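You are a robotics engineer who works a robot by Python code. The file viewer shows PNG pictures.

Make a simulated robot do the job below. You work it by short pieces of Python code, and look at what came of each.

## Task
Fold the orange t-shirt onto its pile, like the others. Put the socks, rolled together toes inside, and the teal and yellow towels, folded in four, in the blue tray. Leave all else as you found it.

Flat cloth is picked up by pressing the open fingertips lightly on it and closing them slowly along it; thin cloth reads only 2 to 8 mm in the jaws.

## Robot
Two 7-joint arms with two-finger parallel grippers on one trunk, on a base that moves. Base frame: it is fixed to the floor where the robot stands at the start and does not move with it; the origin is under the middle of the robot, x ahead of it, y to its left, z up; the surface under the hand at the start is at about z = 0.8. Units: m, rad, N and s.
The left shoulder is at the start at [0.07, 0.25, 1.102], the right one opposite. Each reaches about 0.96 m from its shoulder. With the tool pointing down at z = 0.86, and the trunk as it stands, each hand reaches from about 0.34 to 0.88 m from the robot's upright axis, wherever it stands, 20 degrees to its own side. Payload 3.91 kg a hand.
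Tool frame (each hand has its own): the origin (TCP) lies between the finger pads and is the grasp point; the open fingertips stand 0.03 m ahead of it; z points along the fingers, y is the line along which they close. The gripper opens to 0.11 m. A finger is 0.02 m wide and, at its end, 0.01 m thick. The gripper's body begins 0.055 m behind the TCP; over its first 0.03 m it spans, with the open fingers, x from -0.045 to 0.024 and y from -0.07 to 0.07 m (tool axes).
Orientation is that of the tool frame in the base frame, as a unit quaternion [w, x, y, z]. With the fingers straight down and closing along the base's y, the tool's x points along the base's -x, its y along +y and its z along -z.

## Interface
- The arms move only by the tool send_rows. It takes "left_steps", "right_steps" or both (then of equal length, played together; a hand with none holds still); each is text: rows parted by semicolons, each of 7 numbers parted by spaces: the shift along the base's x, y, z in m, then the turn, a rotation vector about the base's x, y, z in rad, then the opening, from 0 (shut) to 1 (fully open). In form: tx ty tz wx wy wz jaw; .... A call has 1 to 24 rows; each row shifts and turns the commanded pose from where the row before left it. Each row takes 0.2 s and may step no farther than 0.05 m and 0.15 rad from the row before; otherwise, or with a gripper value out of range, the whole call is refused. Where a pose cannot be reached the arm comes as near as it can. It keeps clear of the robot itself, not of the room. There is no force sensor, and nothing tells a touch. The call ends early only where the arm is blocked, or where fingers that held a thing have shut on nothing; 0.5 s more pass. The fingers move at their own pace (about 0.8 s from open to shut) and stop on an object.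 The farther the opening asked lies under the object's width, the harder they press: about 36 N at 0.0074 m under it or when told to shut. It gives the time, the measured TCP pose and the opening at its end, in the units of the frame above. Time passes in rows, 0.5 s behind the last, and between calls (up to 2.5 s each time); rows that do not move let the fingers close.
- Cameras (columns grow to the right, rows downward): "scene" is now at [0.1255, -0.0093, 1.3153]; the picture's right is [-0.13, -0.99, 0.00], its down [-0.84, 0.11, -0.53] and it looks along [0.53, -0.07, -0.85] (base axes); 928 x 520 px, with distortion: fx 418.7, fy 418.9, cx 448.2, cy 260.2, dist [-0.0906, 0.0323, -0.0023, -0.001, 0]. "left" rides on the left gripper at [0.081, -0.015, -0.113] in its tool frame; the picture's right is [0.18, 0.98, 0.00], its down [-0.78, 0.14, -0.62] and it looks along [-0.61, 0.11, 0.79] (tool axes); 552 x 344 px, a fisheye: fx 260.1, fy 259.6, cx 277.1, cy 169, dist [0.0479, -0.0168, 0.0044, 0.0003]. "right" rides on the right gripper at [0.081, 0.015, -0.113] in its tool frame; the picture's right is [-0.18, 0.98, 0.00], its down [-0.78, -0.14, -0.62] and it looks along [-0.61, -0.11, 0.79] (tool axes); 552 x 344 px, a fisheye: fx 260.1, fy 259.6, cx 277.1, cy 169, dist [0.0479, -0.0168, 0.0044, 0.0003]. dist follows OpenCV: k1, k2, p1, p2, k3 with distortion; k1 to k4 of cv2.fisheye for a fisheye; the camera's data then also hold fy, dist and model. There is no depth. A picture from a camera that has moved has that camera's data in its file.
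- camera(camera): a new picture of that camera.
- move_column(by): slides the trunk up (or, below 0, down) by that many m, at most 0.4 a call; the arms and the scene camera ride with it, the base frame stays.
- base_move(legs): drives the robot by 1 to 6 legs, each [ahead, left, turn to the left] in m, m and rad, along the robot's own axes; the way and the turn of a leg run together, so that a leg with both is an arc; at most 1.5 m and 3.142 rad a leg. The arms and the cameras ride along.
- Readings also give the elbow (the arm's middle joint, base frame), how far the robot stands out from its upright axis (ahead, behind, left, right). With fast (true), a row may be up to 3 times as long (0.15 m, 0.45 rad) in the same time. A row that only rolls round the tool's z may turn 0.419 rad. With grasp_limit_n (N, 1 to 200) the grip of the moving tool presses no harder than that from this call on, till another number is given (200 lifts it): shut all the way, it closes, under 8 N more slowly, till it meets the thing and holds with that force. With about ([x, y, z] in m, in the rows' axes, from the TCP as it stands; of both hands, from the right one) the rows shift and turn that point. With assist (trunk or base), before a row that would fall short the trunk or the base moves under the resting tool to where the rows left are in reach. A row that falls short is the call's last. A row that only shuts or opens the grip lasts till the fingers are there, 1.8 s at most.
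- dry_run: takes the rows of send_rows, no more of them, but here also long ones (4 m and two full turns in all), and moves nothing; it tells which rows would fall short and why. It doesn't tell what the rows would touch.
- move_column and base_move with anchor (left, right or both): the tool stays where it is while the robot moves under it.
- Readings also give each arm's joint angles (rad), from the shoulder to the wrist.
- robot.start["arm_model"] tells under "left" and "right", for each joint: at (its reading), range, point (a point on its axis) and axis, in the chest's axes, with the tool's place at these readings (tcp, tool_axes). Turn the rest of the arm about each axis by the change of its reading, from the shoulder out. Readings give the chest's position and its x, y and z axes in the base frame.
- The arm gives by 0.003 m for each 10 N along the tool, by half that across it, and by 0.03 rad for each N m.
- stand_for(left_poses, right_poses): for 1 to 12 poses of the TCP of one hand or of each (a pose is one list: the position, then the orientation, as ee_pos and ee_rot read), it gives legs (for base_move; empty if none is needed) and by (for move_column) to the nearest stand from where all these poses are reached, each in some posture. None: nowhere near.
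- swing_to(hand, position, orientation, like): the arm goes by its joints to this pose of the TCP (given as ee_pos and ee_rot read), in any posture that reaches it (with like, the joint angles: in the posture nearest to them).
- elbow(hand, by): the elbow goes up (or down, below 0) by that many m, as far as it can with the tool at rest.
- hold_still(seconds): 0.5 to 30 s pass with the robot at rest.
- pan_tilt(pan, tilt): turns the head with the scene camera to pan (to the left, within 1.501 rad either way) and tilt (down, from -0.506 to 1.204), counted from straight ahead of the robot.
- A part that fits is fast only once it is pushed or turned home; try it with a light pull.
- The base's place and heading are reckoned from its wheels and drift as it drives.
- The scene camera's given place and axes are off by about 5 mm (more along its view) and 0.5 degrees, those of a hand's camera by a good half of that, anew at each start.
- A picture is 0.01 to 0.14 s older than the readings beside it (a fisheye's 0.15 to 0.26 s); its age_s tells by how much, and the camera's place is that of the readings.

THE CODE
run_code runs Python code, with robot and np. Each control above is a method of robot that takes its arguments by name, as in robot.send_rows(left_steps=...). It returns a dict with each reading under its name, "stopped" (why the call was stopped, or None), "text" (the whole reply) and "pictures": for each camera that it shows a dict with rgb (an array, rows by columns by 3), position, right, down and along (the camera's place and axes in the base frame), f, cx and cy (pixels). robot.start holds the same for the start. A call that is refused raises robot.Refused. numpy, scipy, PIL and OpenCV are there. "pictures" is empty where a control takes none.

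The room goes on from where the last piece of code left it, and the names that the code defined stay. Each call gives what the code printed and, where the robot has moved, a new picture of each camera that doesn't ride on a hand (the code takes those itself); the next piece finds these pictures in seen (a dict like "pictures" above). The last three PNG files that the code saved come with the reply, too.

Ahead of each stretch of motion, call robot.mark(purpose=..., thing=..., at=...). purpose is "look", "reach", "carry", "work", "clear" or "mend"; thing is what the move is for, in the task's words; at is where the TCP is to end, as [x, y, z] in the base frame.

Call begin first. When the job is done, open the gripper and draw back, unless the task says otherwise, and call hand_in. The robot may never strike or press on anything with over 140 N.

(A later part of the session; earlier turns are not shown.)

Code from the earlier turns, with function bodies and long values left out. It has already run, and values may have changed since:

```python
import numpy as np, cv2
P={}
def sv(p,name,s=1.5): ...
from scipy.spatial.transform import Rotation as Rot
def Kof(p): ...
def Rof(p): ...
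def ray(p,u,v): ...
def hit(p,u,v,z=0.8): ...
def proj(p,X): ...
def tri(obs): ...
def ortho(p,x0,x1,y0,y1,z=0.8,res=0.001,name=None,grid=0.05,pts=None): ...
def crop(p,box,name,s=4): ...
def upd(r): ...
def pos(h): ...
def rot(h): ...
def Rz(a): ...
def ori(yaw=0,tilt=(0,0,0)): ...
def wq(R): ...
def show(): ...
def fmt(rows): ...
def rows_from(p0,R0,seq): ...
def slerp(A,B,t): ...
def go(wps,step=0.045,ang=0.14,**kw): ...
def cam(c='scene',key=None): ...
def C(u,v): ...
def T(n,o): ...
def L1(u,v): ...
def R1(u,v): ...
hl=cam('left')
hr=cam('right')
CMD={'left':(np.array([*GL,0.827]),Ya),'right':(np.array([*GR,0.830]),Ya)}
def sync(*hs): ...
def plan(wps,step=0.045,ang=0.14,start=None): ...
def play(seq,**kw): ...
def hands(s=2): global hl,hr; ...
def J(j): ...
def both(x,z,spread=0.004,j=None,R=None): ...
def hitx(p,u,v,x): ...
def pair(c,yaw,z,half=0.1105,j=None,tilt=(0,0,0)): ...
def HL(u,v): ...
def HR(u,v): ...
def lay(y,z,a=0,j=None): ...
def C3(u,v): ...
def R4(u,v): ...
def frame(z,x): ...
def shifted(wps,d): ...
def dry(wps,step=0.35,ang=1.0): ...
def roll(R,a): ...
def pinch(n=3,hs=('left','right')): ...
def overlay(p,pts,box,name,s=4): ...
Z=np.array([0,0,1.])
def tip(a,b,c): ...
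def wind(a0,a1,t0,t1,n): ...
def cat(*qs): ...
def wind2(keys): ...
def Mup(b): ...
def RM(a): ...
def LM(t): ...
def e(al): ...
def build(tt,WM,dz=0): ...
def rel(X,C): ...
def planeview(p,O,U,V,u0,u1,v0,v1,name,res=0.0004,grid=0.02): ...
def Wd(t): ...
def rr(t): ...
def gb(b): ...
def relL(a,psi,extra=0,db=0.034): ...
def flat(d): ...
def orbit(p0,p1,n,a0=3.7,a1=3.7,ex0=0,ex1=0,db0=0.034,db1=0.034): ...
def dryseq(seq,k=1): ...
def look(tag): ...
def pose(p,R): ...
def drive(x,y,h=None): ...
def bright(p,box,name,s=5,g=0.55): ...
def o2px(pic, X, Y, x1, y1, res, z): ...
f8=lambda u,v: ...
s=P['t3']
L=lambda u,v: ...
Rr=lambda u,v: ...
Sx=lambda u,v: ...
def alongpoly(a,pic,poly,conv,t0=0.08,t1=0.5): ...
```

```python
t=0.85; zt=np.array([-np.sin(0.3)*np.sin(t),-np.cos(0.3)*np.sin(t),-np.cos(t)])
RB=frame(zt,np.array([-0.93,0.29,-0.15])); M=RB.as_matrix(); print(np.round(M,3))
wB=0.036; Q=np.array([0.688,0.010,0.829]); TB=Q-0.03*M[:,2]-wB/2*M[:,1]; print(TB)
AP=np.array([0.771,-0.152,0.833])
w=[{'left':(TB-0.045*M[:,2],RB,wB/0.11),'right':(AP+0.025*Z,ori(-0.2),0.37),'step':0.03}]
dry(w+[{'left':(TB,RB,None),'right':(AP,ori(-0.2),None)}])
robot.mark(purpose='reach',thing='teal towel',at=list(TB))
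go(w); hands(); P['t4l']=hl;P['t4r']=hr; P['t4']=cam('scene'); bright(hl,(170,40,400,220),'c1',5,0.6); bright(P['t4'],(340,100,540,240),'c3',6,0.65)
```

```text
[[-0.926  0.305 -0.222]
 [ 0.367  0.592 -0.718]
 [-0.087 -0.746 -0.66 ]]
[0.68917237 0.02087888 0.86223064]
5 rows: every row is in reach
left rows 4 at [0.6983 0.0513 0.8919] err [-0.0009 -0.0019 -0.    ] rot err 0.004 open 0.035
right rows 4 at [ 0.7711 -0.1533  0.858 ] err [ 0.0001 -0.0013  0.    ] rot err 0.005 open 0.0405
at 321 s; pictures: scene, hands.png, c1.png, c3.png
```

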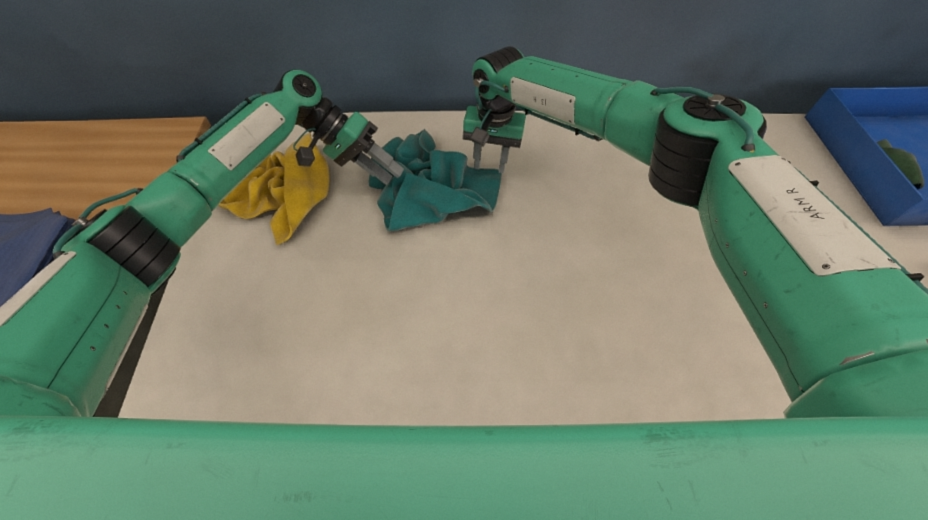

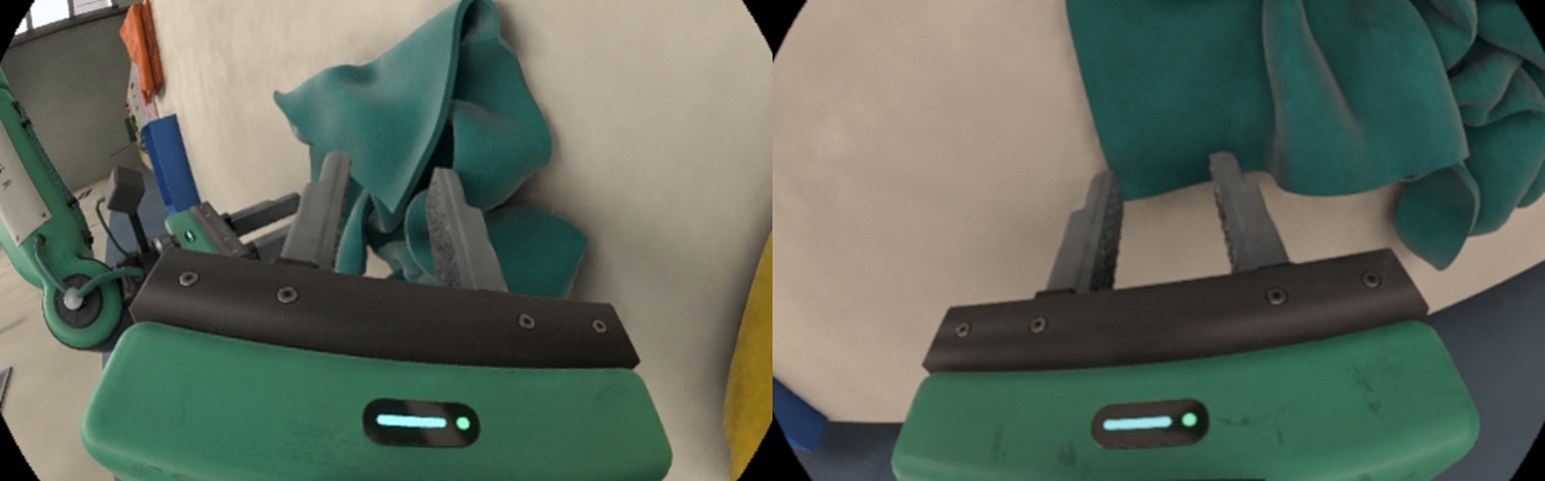

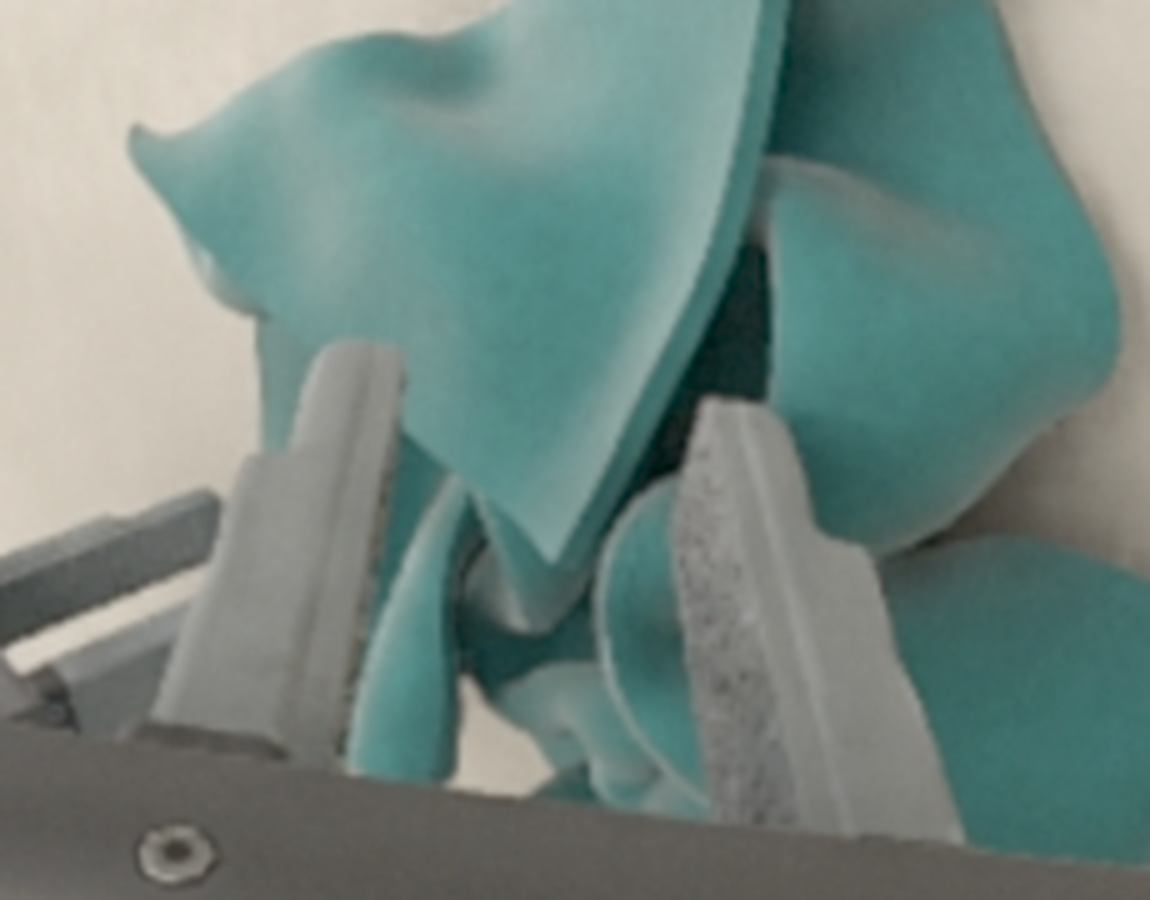

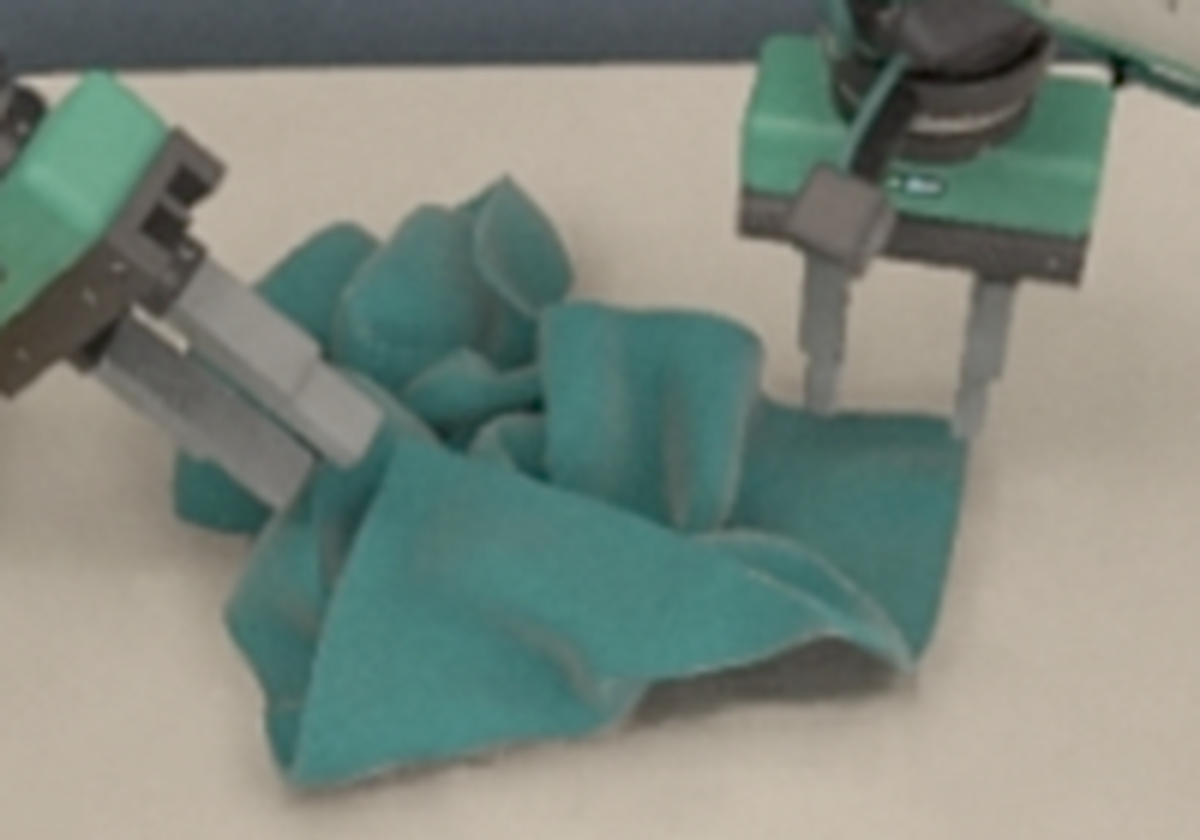

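```python
L0=lambda u,v:(P['t3l'],195+u/7,v/7); L1=lambda u,v:(P['t4l'],170+u/5,40+v/5)
def intool(X,h): return np.round(rot(h).inv().apply(np.array(X)-pos(h)),4)
Bx=tri([L0(538,662),L1(556,562)]); Bx=Bx[0] if isinstance(Bx,tuple) else Bx; print('B',Bx,intool(Bx,'left'))
hem=[(575,570),(630,480),(680,380),(730,265),(765,160),(785,30)]
for u,v in [(600,628),(650,585),(700,535),(770,455)]:
    X,e_=alongpoly(L0(u,v),P['t4l'],hem,L1); print(X,intool(X,'left'),e_)
K=tri([L0(775,600),L1(772,400)]); K=K[0] if isinstance(K,tuple) else K; print('knee',K,intool(K,'left'))
# model finger tips in the picture
for sgn in (1,-1):
    X=pos('left')+rot('left').apply([[0.01,sgn*0.0175,0.03],[-0.01,sgn*0.0175,0.03]]); print(sgn,(proj(P['t4l'],X)-[170,40])*5)
ortho(P['t4r'],0.70,0.84,-0.23,-0.07,0.805,0.0002,'o1',0.01,pts=[pos('right')[:2]+rot('right').apply([a,b,0])[:2] for a in(-.01,.01) for b in(-.03,-.02,.02,.03)])
```

```text
B [7.19342663e-01 7.11959274e-04 8.47652557e-01] [-0.034   0.0095  0.061 ]
[ 0.7171 -0.0049  0.8268] [-0.032   0.0211  0.0792] 0.1
[0.7063 0.003  0.826 ] [-0.0191  0.0231  0.0764] 0.0
[0.696  0.0079 0.8222] [-0.0074  0.0257  0.0777] 0.2
[0.681  0.0124 0.8147] [0.0088 0.0293 0.0827] 0.3
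knee [0.70004109 0.02420222 0.82007281] [-0.005   0.0381  0.0665]
1 [[687.0649033  411.24631313]
 [650.88564203 543.48679789]]
-1 [[405.19628024 366.12762462]
 [386.31709865 503.97616945]]
at 321 s; pictures: o1.png
```

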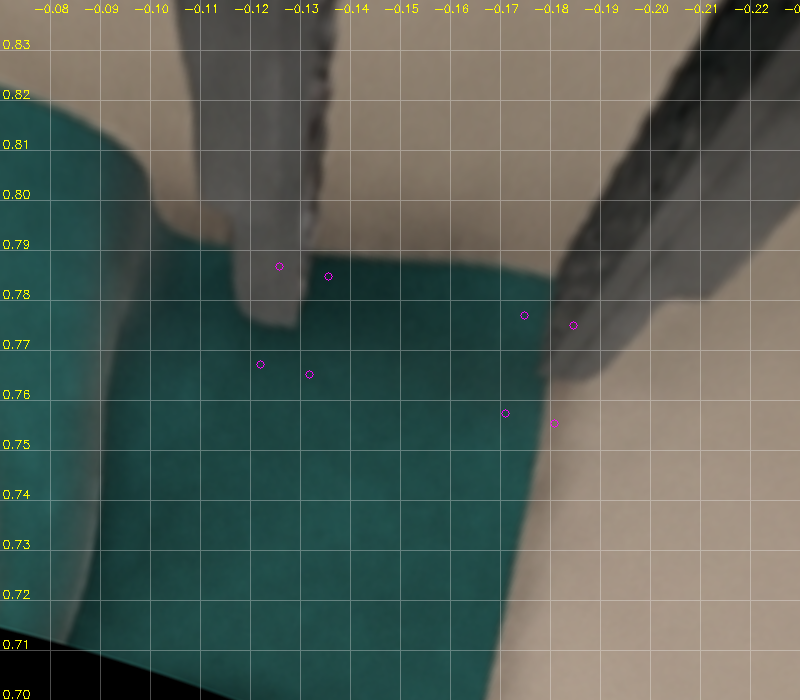

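```python
S4=lambda u,v:(P['t4'],340+u/6,100+v/6)
poly=[(400,435),(375,490),(345,550),(322,630),(308,710),(295,780)]
for u,v in [(575,570),(630,480),(680,380),(715,300),(750,220)]:
    X,e_=alongpoly(L1(u,v),P['t4'],poly,S4,0.08,0.3); print(X,intool(X,'left'),e_)
for nm,a in [('B',[L1(556,562),S4(400,435)]),('knee',[L1(772,400),S4(320,545)]),('tipLow',[L1(760,405),S4(278,505)]),('tipUp',[L1(330,345),S4(348,468)])]:
    X=tri(a); print(nm,X, intool(X[0] if isinstance(X,tuple) else X,'left'))
```

```text
[0.7169 0.0139 0.8549] [-0.0275  0.0112  0.0472] 0.1
[0.7039 0.0205 0.8477] [-0.0124  0.0165  0.0501] 0.0
[0.6895 0.0272 0.8422] [0.0039 0.0202 0.052 ] 0.1
[0.6789 0.0305 0.8369] [0.0154 0.0228 0.0555] 0.2
[0.6684 0.0336 0.8315] [0.0267 0.0255 0.0591] 0.1
B (array([0.71832218, 0.01081944, 0.8588873 ]), [0.003778842123361158, 0.0037788421233610468]) [-0.0303  0.0068  0.0465]
knee (array([0.69397635, 0.03751526, 0.83609167]), [0.001326868399002343, 0.0013268683990023285]) [0.004  0.0322 0.0477]
tipLow (array([0.6903888 , 0.04974871, 0.85542868]), [0.0040727129003867435, 0.00407271290038649]) [0.0101 0.0239 0.0269]
tipUp (array([0.67340539, 0.02081113, 0.89391219]), [0.001501328726214549, 0.0015013287262147263]) [ 0.0118 -0.0271  0.0261]
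at 321 s; pictures: none, as the robot has not moved
```

```python
p0=CMD['left'][0]; TB=p0+0.0065*M[:,1]+0.045*M[:,2]; AP=np.array([0.769,-0.1485,0.833])
go([{'left':(p0+0.007*M[:,1]+0.008*M[:,2],RB,0.37),'right':(AP+0.012*Z,None,None),'n':2},
    {'left':(p0+0.008*M[:,1]+0.028*M[:,2],RB,None),'right':(AP+0.004*Z,None,None),'n':2},
    {'left':(TB,RB,None),'right':(AP,None,None),'n':2}])
hands(); P['t5']=cam('scene'); bright(hl,(170,40,400,220),'c1',5,0.6); bright(P['t5'],(340,100,540,240),'c3',6,0.65)
```

```text
left rows 6 at [0.6917 0.0243 0.8578] err [ 0.0005 -0.0004  0.0004] rot err 0.005 open 0.0403
right rows 6 at [ 0.7697 -0.1498  0.8367] err [ 0.0007 -0.0013  0.0037] rot err 0.006 open 0.0405
at 323 s; pictures: scene, hands.png, c1.png, c3.png
```

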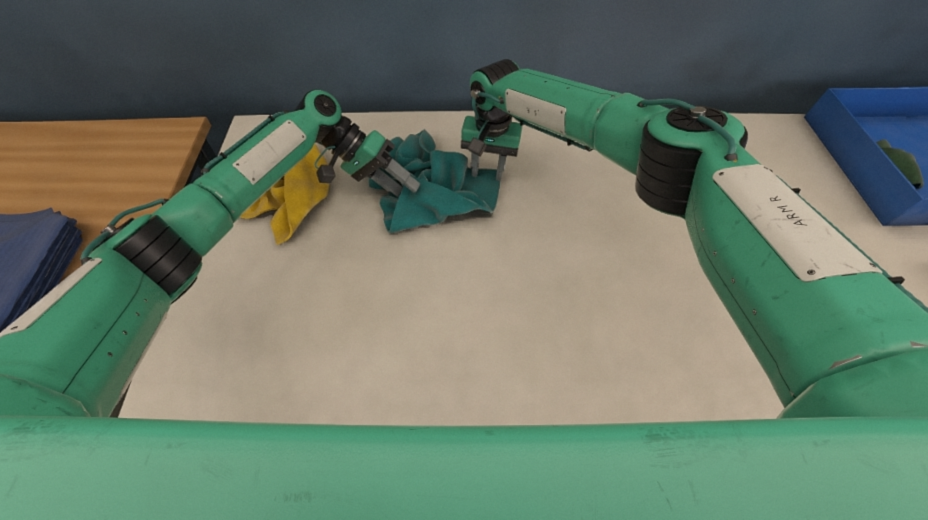

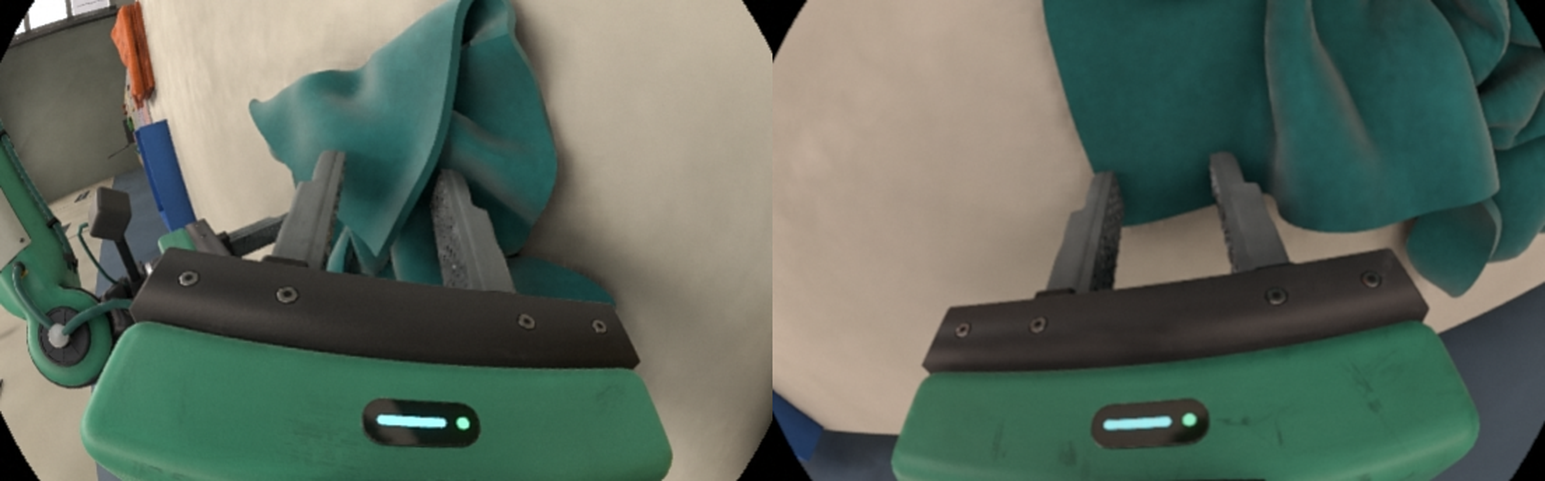

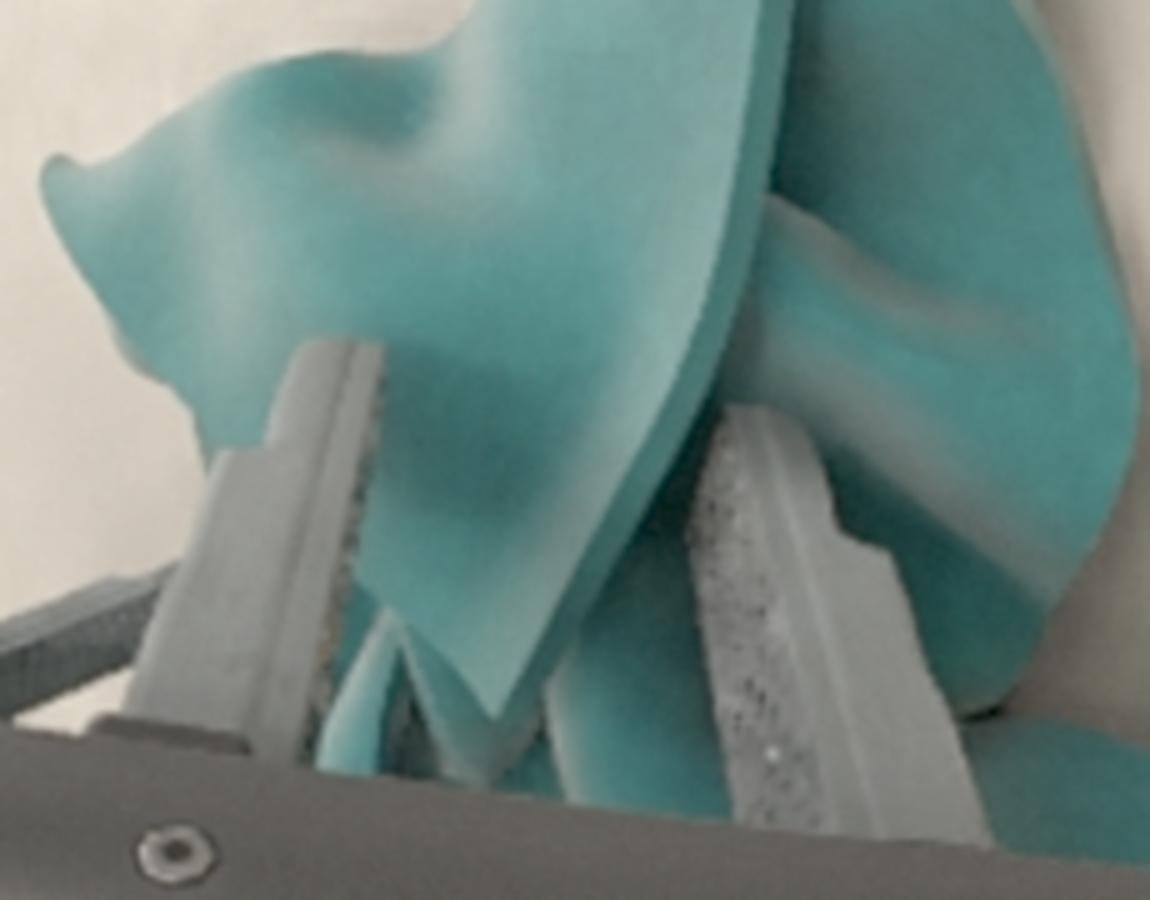

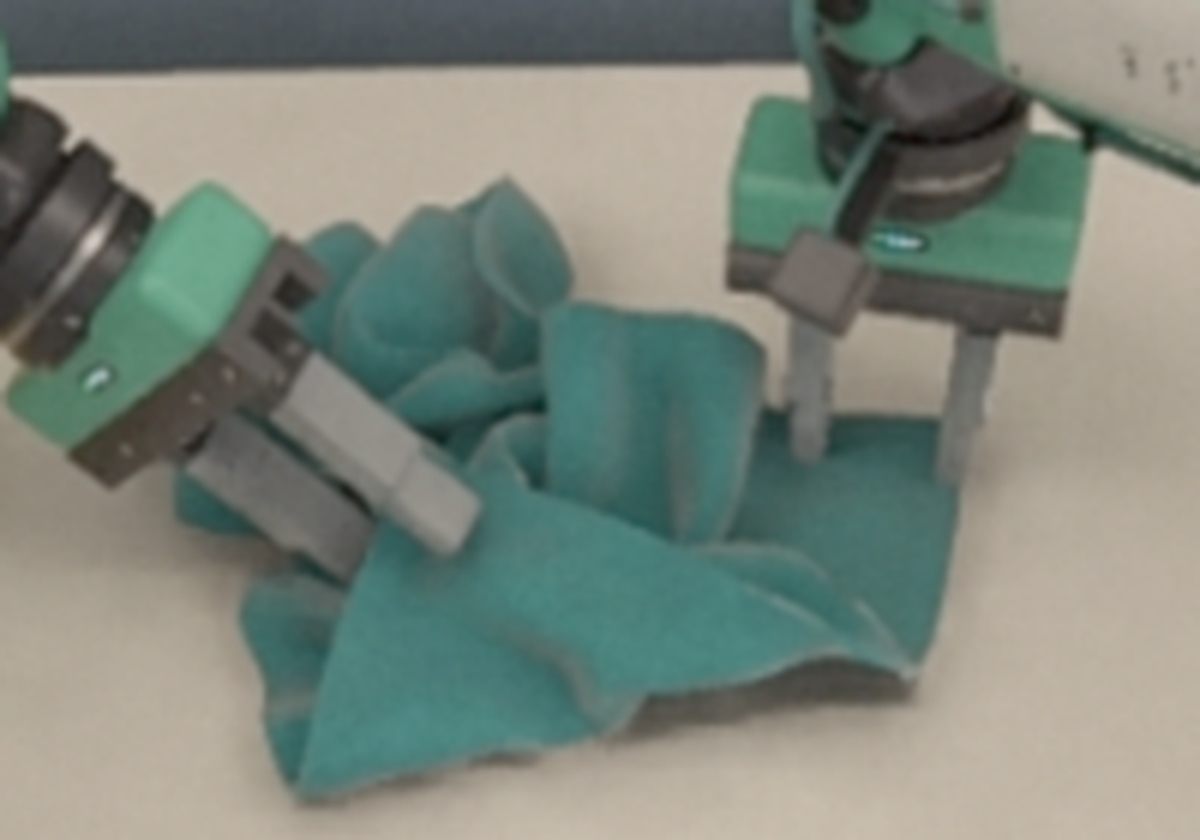

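```python
robot.mark(purpose='work',thing='teal towel',at=list(TB))
TB2=TB-0.010*M[:,1]+0.002*Z
go([{'left':(TB2,RB,0.0),'right':(AP,None,0.0),'n':4},{'left':(TB2,RB,0.0),'right':(AP,None,0.0),'n':1}])
go([{'left':(TB2+[-0.01,0.0,0.06],RB,0.0),'right':(AP+[-0.025,-0.01,0.075],ori(-0.45),0.0),'n':3}])
hands(); P['t6']=cam('scene'); bright(P['t6'],(340,80,560,250),'c3',6,0.65)
```

```text
left rows 5 at [0.6885 0.0181 0.8674] err [ 0.0004 -0.0007  0.0006] rot err 0.003 open 0.003
right rows 5 at [ 0.7699 -0.1493  0.8367] err [ 0.0009 -0.0008  0.0037] rot err 0.007 open 0.0043
left rows 3 at [0.6785 0.0175 0.9273] err [ 0.0004 -0.0013  0.0005] rot err 0.005 open 0.003
right rows 3 at [ 0.7437 -0.1597  0.9083] err [-0.0003 -0.0012  0.0003] rot err 0.005 open 0.0043
at 326 s; pictures: scene, hands.png, c3.png
```

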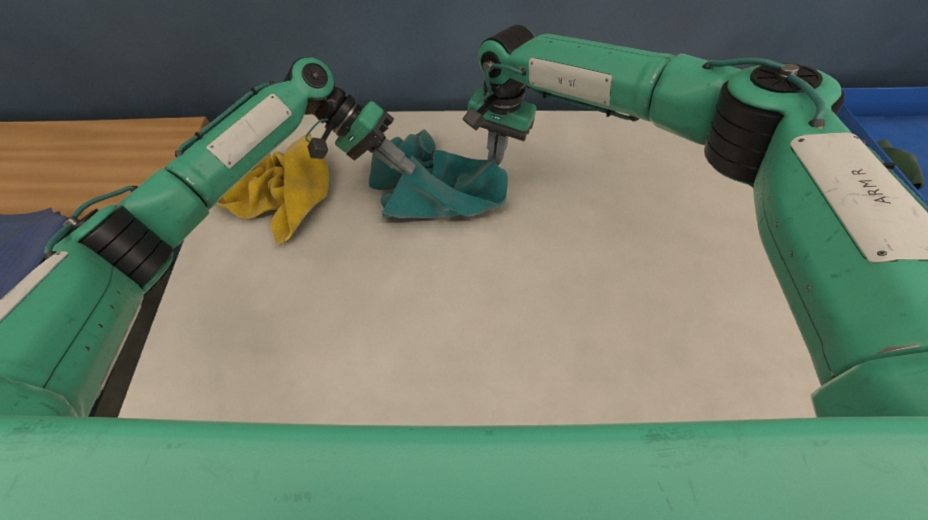

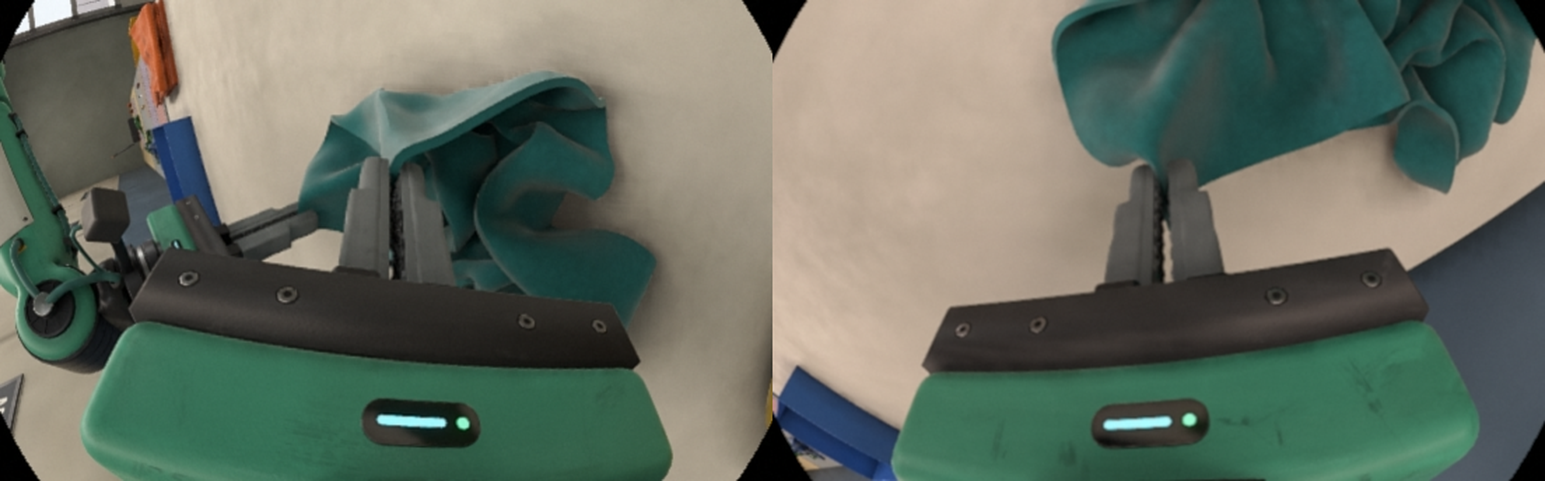

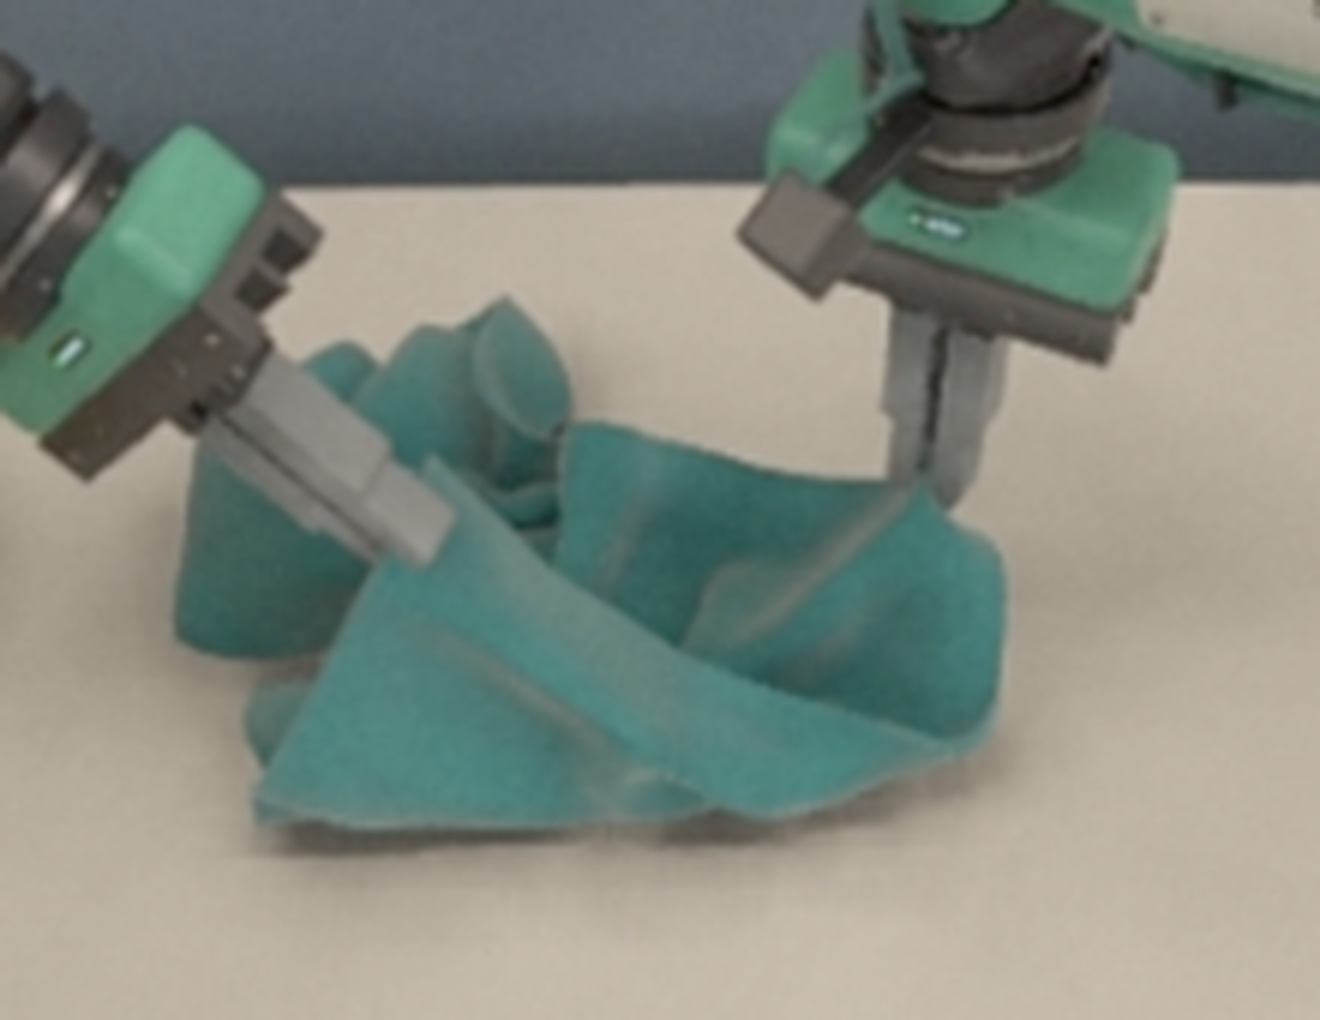

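```python
def LE(ph,dn):  # left edge grip: fingers toward -y, dipped by dn; cloth leaves toward direction ph about y (0=-x, pi/2=down, pi=+x)
    R0=frame(np.array([0,-1.,0]),np.array([-np.cos(ph),0,-np.sin(ph)]))
    return Rot.from_rotvec([dn,0,0])*R0
print(np.round(LE(np.pi/2,0.35).as_matrix(),2))
def TL(g,R): return np.array(g)-0.02*R.as_matrix()[:,2]
R1=LE(0.8,0.55); R2=LE(np.pi/2,0.35); Q1=ori(-1.1); Q2=ori(-np.pi/2)
w=[{'left':(TL([0.63,0.005,1.05],R1),R1,0),'right':(TL([0.66,-0.20,1.03],Q1),Q1,0)},
   {'left':(TL([0.54,0.015,1.24],R2),R2,0),'right':(TL([0.54,-0.235,1.24],Q2),Q2,0)}]
dry(w)
```

```text
[[ 0.    1.    0.  ]
 [ 0.34  0.   -0.94]
 [-0.94  0.   -0.34]]
2 rows: every row is in reach
at 326 s; pictures: scene
```

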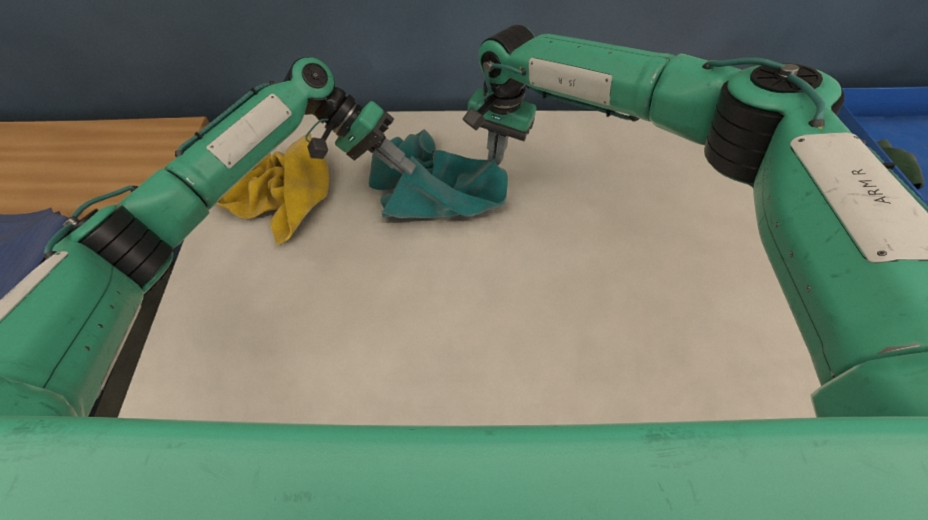

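```python
robot.mark(purpose='work',thing='teal towel',at=[0.54,0.03,1.24])
go(w,step=0.04); show(); hands(); P['t7']=cam('scene'); P['t7l']=hl; P['t7r']=hr
```

```text
left rows 12 at [0.5387 0.0333 1.2474] err [-0.0013 -0.0005  0.0005] rot err 0.003 open 0.003
right rows 12 at [ 0.5402 -0.2363  1.2607] err [ 0.0002 -0.0013  0.0007] rot err 0.003 open 0.0042
left [0.5387 0.0333 1.2474] z [ 0.    -0.94  -0.342] y [ 1.     0.002 -0.003] open 0.003 q [0.967, 0.709, -0.555, 1.951, 1.967, -1.204, -0.543] elb [0.3371, 0.4281, 1.0859]
right [ 0.5402 -0.2363  1.2607] z [ 0.     0.003 -1.   ] y [1. 0. 0.] open 0.0042 q [1.99, 0.689, -1.567, 1.812, -1.19, 1.747, -0.405] elb [0.3749, -0.563, 1.3789]
base [0.0073, -0.0758, 0.011] chest [0.0118, -0.0776, 1.2482] t 329.2 stopped None
at 330 s; pictures: scene, hands.png
```

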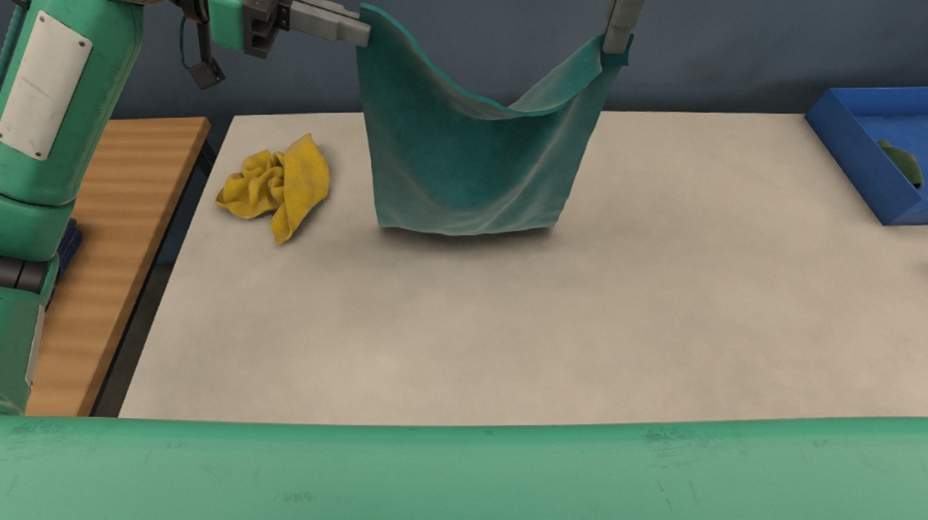

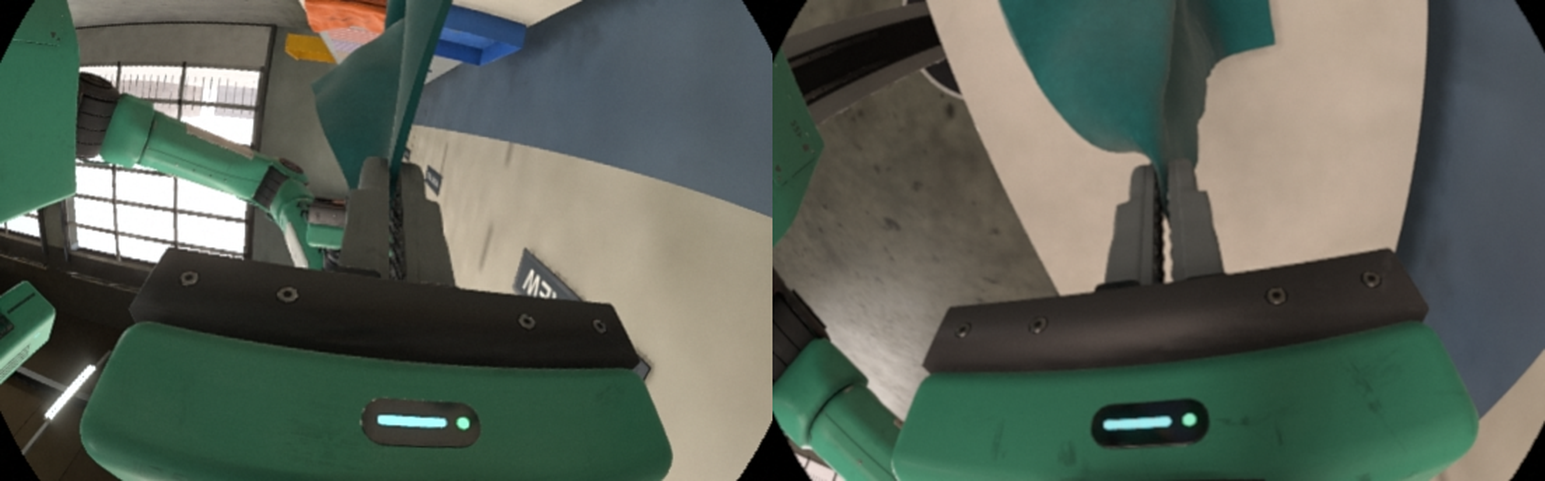

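```python
s=P['t7']
for z in (0.803,0.82,0.84): print(z,hit(s,379,227,z),hit(s,556,226,z),hit(s,465,236,z))
print('r corner',hit(hr,358.7,31.4,0.803), hit(hr,314,50,0.82))
print('top', hitx(s,361,4,0.54) , hitx(s,632,35,0.54))
bright(s,(330,0,670,270),'c3',4,0.6); bright(hr,(140,0,420,170),'c2',4,0.6)
```

```text
0.803 [0.6301617  0.06365451 0.803     ] [ 0.63568058 -0.28645129  0.803     ] [ 0.60963881 -0.10540951  0.803     ]
0.82 [0.6173753  0.06004376 0.82      ] [ 0.6227519  -0.28103596  0.82      ] [ 0.59738151 -0.10466162  0.82      ]
0.84 [0.60233249 0.05579583 0.84      ] [ 0.60754169 -0.27466498  0.84      ] [ 0.58296117 -0.10378174  0.84      ]
r corner [ 0.7136554 -0.2566201  0.803    ] [ 0.60993952 -0.2827543   0.82      ]
top [0.54       0.00828641 1.27000854] [ 0.54       -0.25655753  1.24360151]
at 330 s; pictures: c3.png, c2.png
```

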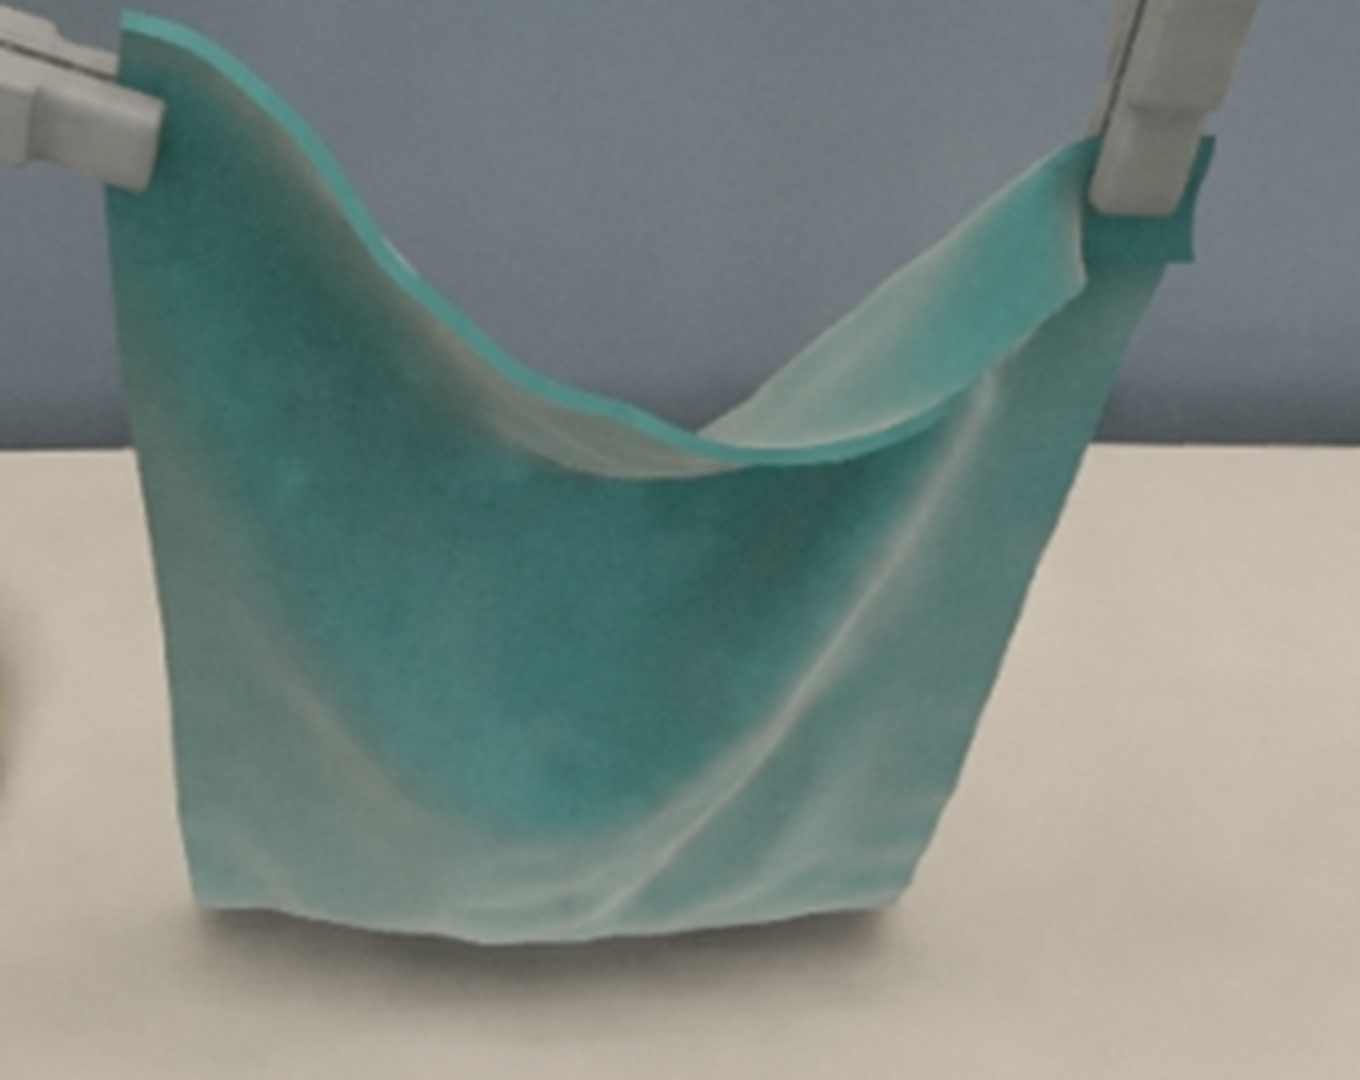

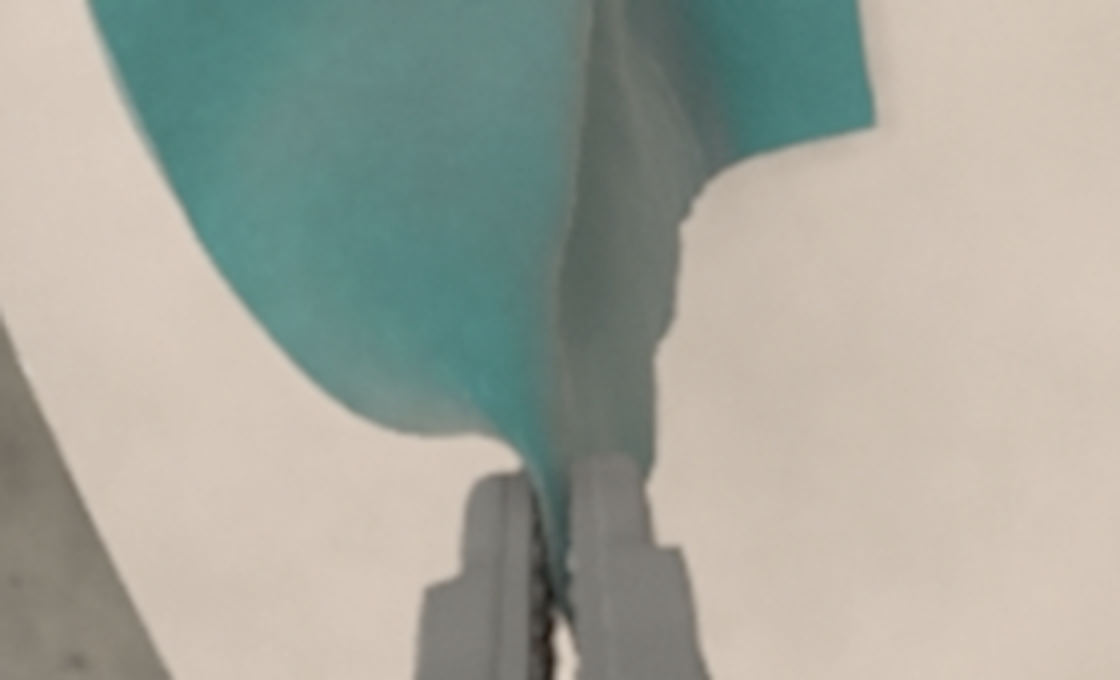

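```python
def two(x,z,ph,dn,lean,yl=0.035,yr=-0.272,**k):
    Rl=LE(ph,dn); Rr_=ori(-np.pi/2,(0,lean,0))   # lean>0: fingers point back toward the robot
    return dict({'left':(TL([x,yl,z],Rl),Rl,0),'right':(TL([x,yr,z],Rr_),Rr_,0)},**k)
w=[two(0.515,1.26,1.65,0.3,-0.1,step=0.02),two(0.47,1.17,1.8,0.3,-0.25,step=0.035),two(0.385,1.06,1.85,0.3,-0.3,step=0.035)]
dry(w+[two(0.50,1.03,1.1,0.4,0.0),two(0.62,0.91,0.6,0.55,0.3),two(0.675,0.83,0.15,0.65,0.45)])
```

```text
13 rows: right hand would fall short: row 9, 10 (row 9: joint 4 at its end (1 is at the shoulder); short by 0.004 m and 0.0 rad; another posture of the arm reaches the last pose; with assist the robot looks for a place from which the rows are in reach)
at 331 s; pictures: scene
```

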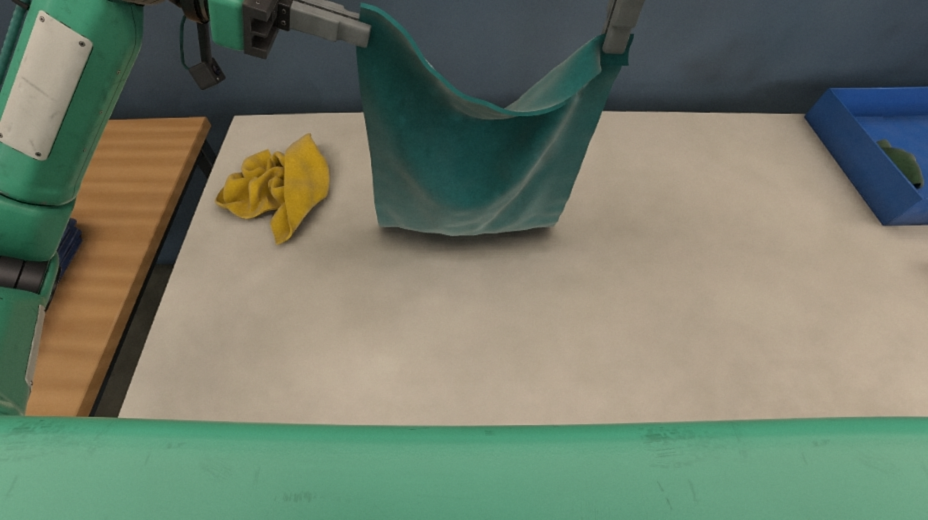

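```python
w=[two(0.515,1.26,1.65,0.3,-0.05,step=0.02),two(0.46,1.17,1.75,0.3,-0.05,step=0.035),two(0.375,1.04,1.75,0.3,0.05,step=0.035)]
dry(w+[two(0.50,1.03,1.1,0.4,0.15),two(0.62,0.91,0.6,0.55,0.3),two(0.675,0.83,0.15,0.65,0.45)])
```

```text
15 rows: every row is in reach
at 331 s; pictures: scene
```

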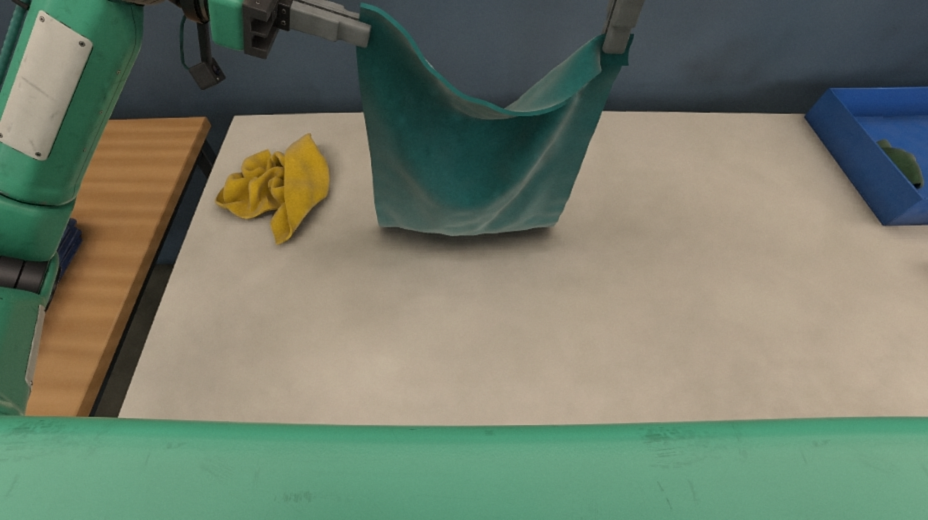

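```python
robot.mark(purpose='work',thing='teal towel',at=[0.375,0.054,1.046])
go(w); show(); hands(); P['t8']=cam('scene'); P['t8l']=hl; P['t8r']=hr
```

```text
left rows 12 at [0.3749 0.0532 1.046 ] err [-0.0001 -0.0009  0.0001] rot err 0.004 open 0.003
right rows 12 at [ 0.3758 -0.2733  1.0606] err [-0.0002 -0.0013  0.0006] rot err 0.002 open 0.0042
left [0.3749 0.0532 1.046 ] z [-0.002 -0.956 -0.294] y [ 0.984 -0.053  0.167] open 0.003 q [0.136, 0.944, -0.394, 2.344, 1.892, -0.916, -1.108] elb [0.1218, 0.4928, 1.013]
right [ 0.3758 -0.2733  1.0606] z [-0.048 -0.    -0.999] y [ 0.999  0.001 -0.048] open 0.0042 q [1.751, 0.948, -1.759, 2.429, -1.487, 1.468, -0.098] elb [0.3279, -0.638, 1.29]
base [0.0073, -0.0758, 0.011] chest [0.0101, -0.0777, 1.2487] t 334.9 stopped None
at 336 s; pictures: scene, hands.png
```

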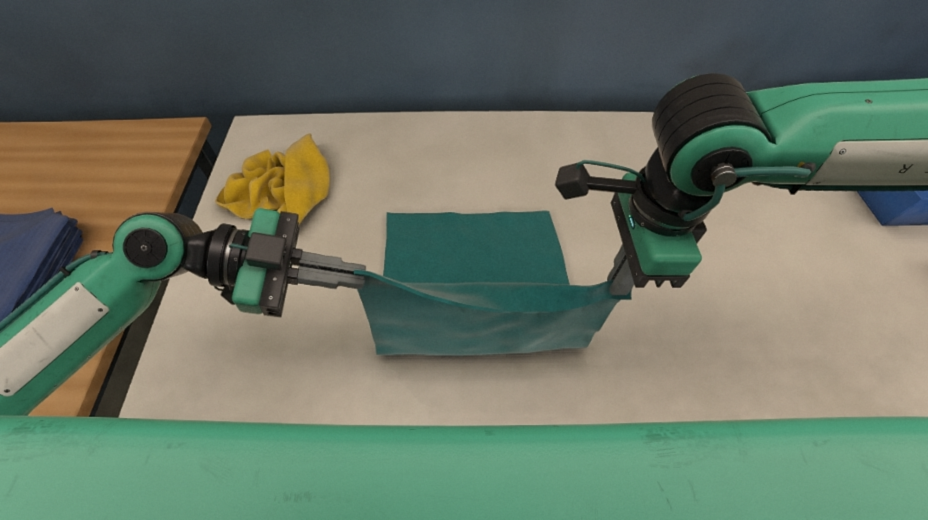

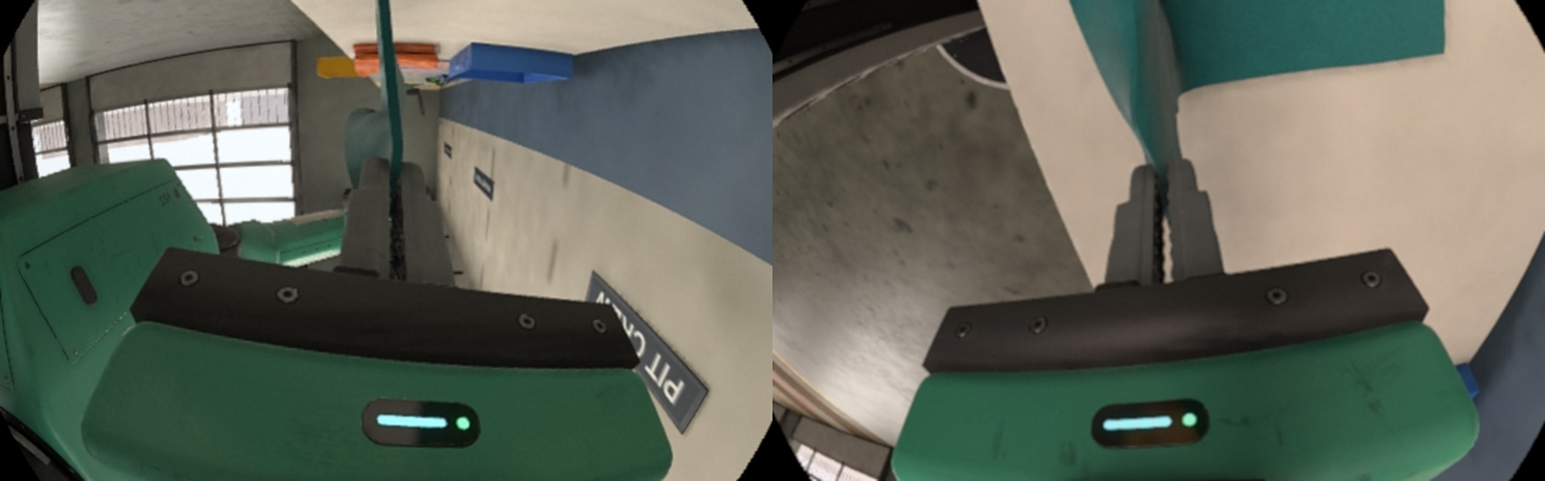

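```python
s=P['t8']
bright(s,(330,190,670,380),'c3',4,0.6)
print('far L',hit(s,386.5,212.5,0.804),'far R',hit(s,549.5,211,0.804),'r cam',hit(hr,1445/1.4-552,53/1.4,0.804))
print('sides',hit(s,384,270,0.804),hit(s,568,282,0.804),hit(hr,1200/1.4-552,88/1.4,0.804))
print('bend',hit(s,377,354,0.825),hit(s,587,347,0.825))
print('held L',hitx(s,355,271,0.378),'held R',hitx(s,632,287,0.375),hitx(s,631,299,0.37))
```

```text
far L [0.66625745 0.05226722 0.804     ] far R [ 0.67320533 -0.27831715  0.804     ] r cam [ 0.68045219 -0.26909415  0.804     ]
sides [0.53069546 0.04500949 0.804     ] [ 0.50754994 -0.29199409  0.804     ] [ 0.39911849 -0.29450602  0.804     ]
bend [0.36148342 0.03868385 0.825     ] [ 0.37459367 -0.29939904  0.825     ]
held L [0.378      0.03223079 1.05393846] held R [ 0.375      -0.29792849  1.02491159] [ 0.37      -0.3038799  1.0029141]
at 336 s; pictures: c3.png
```

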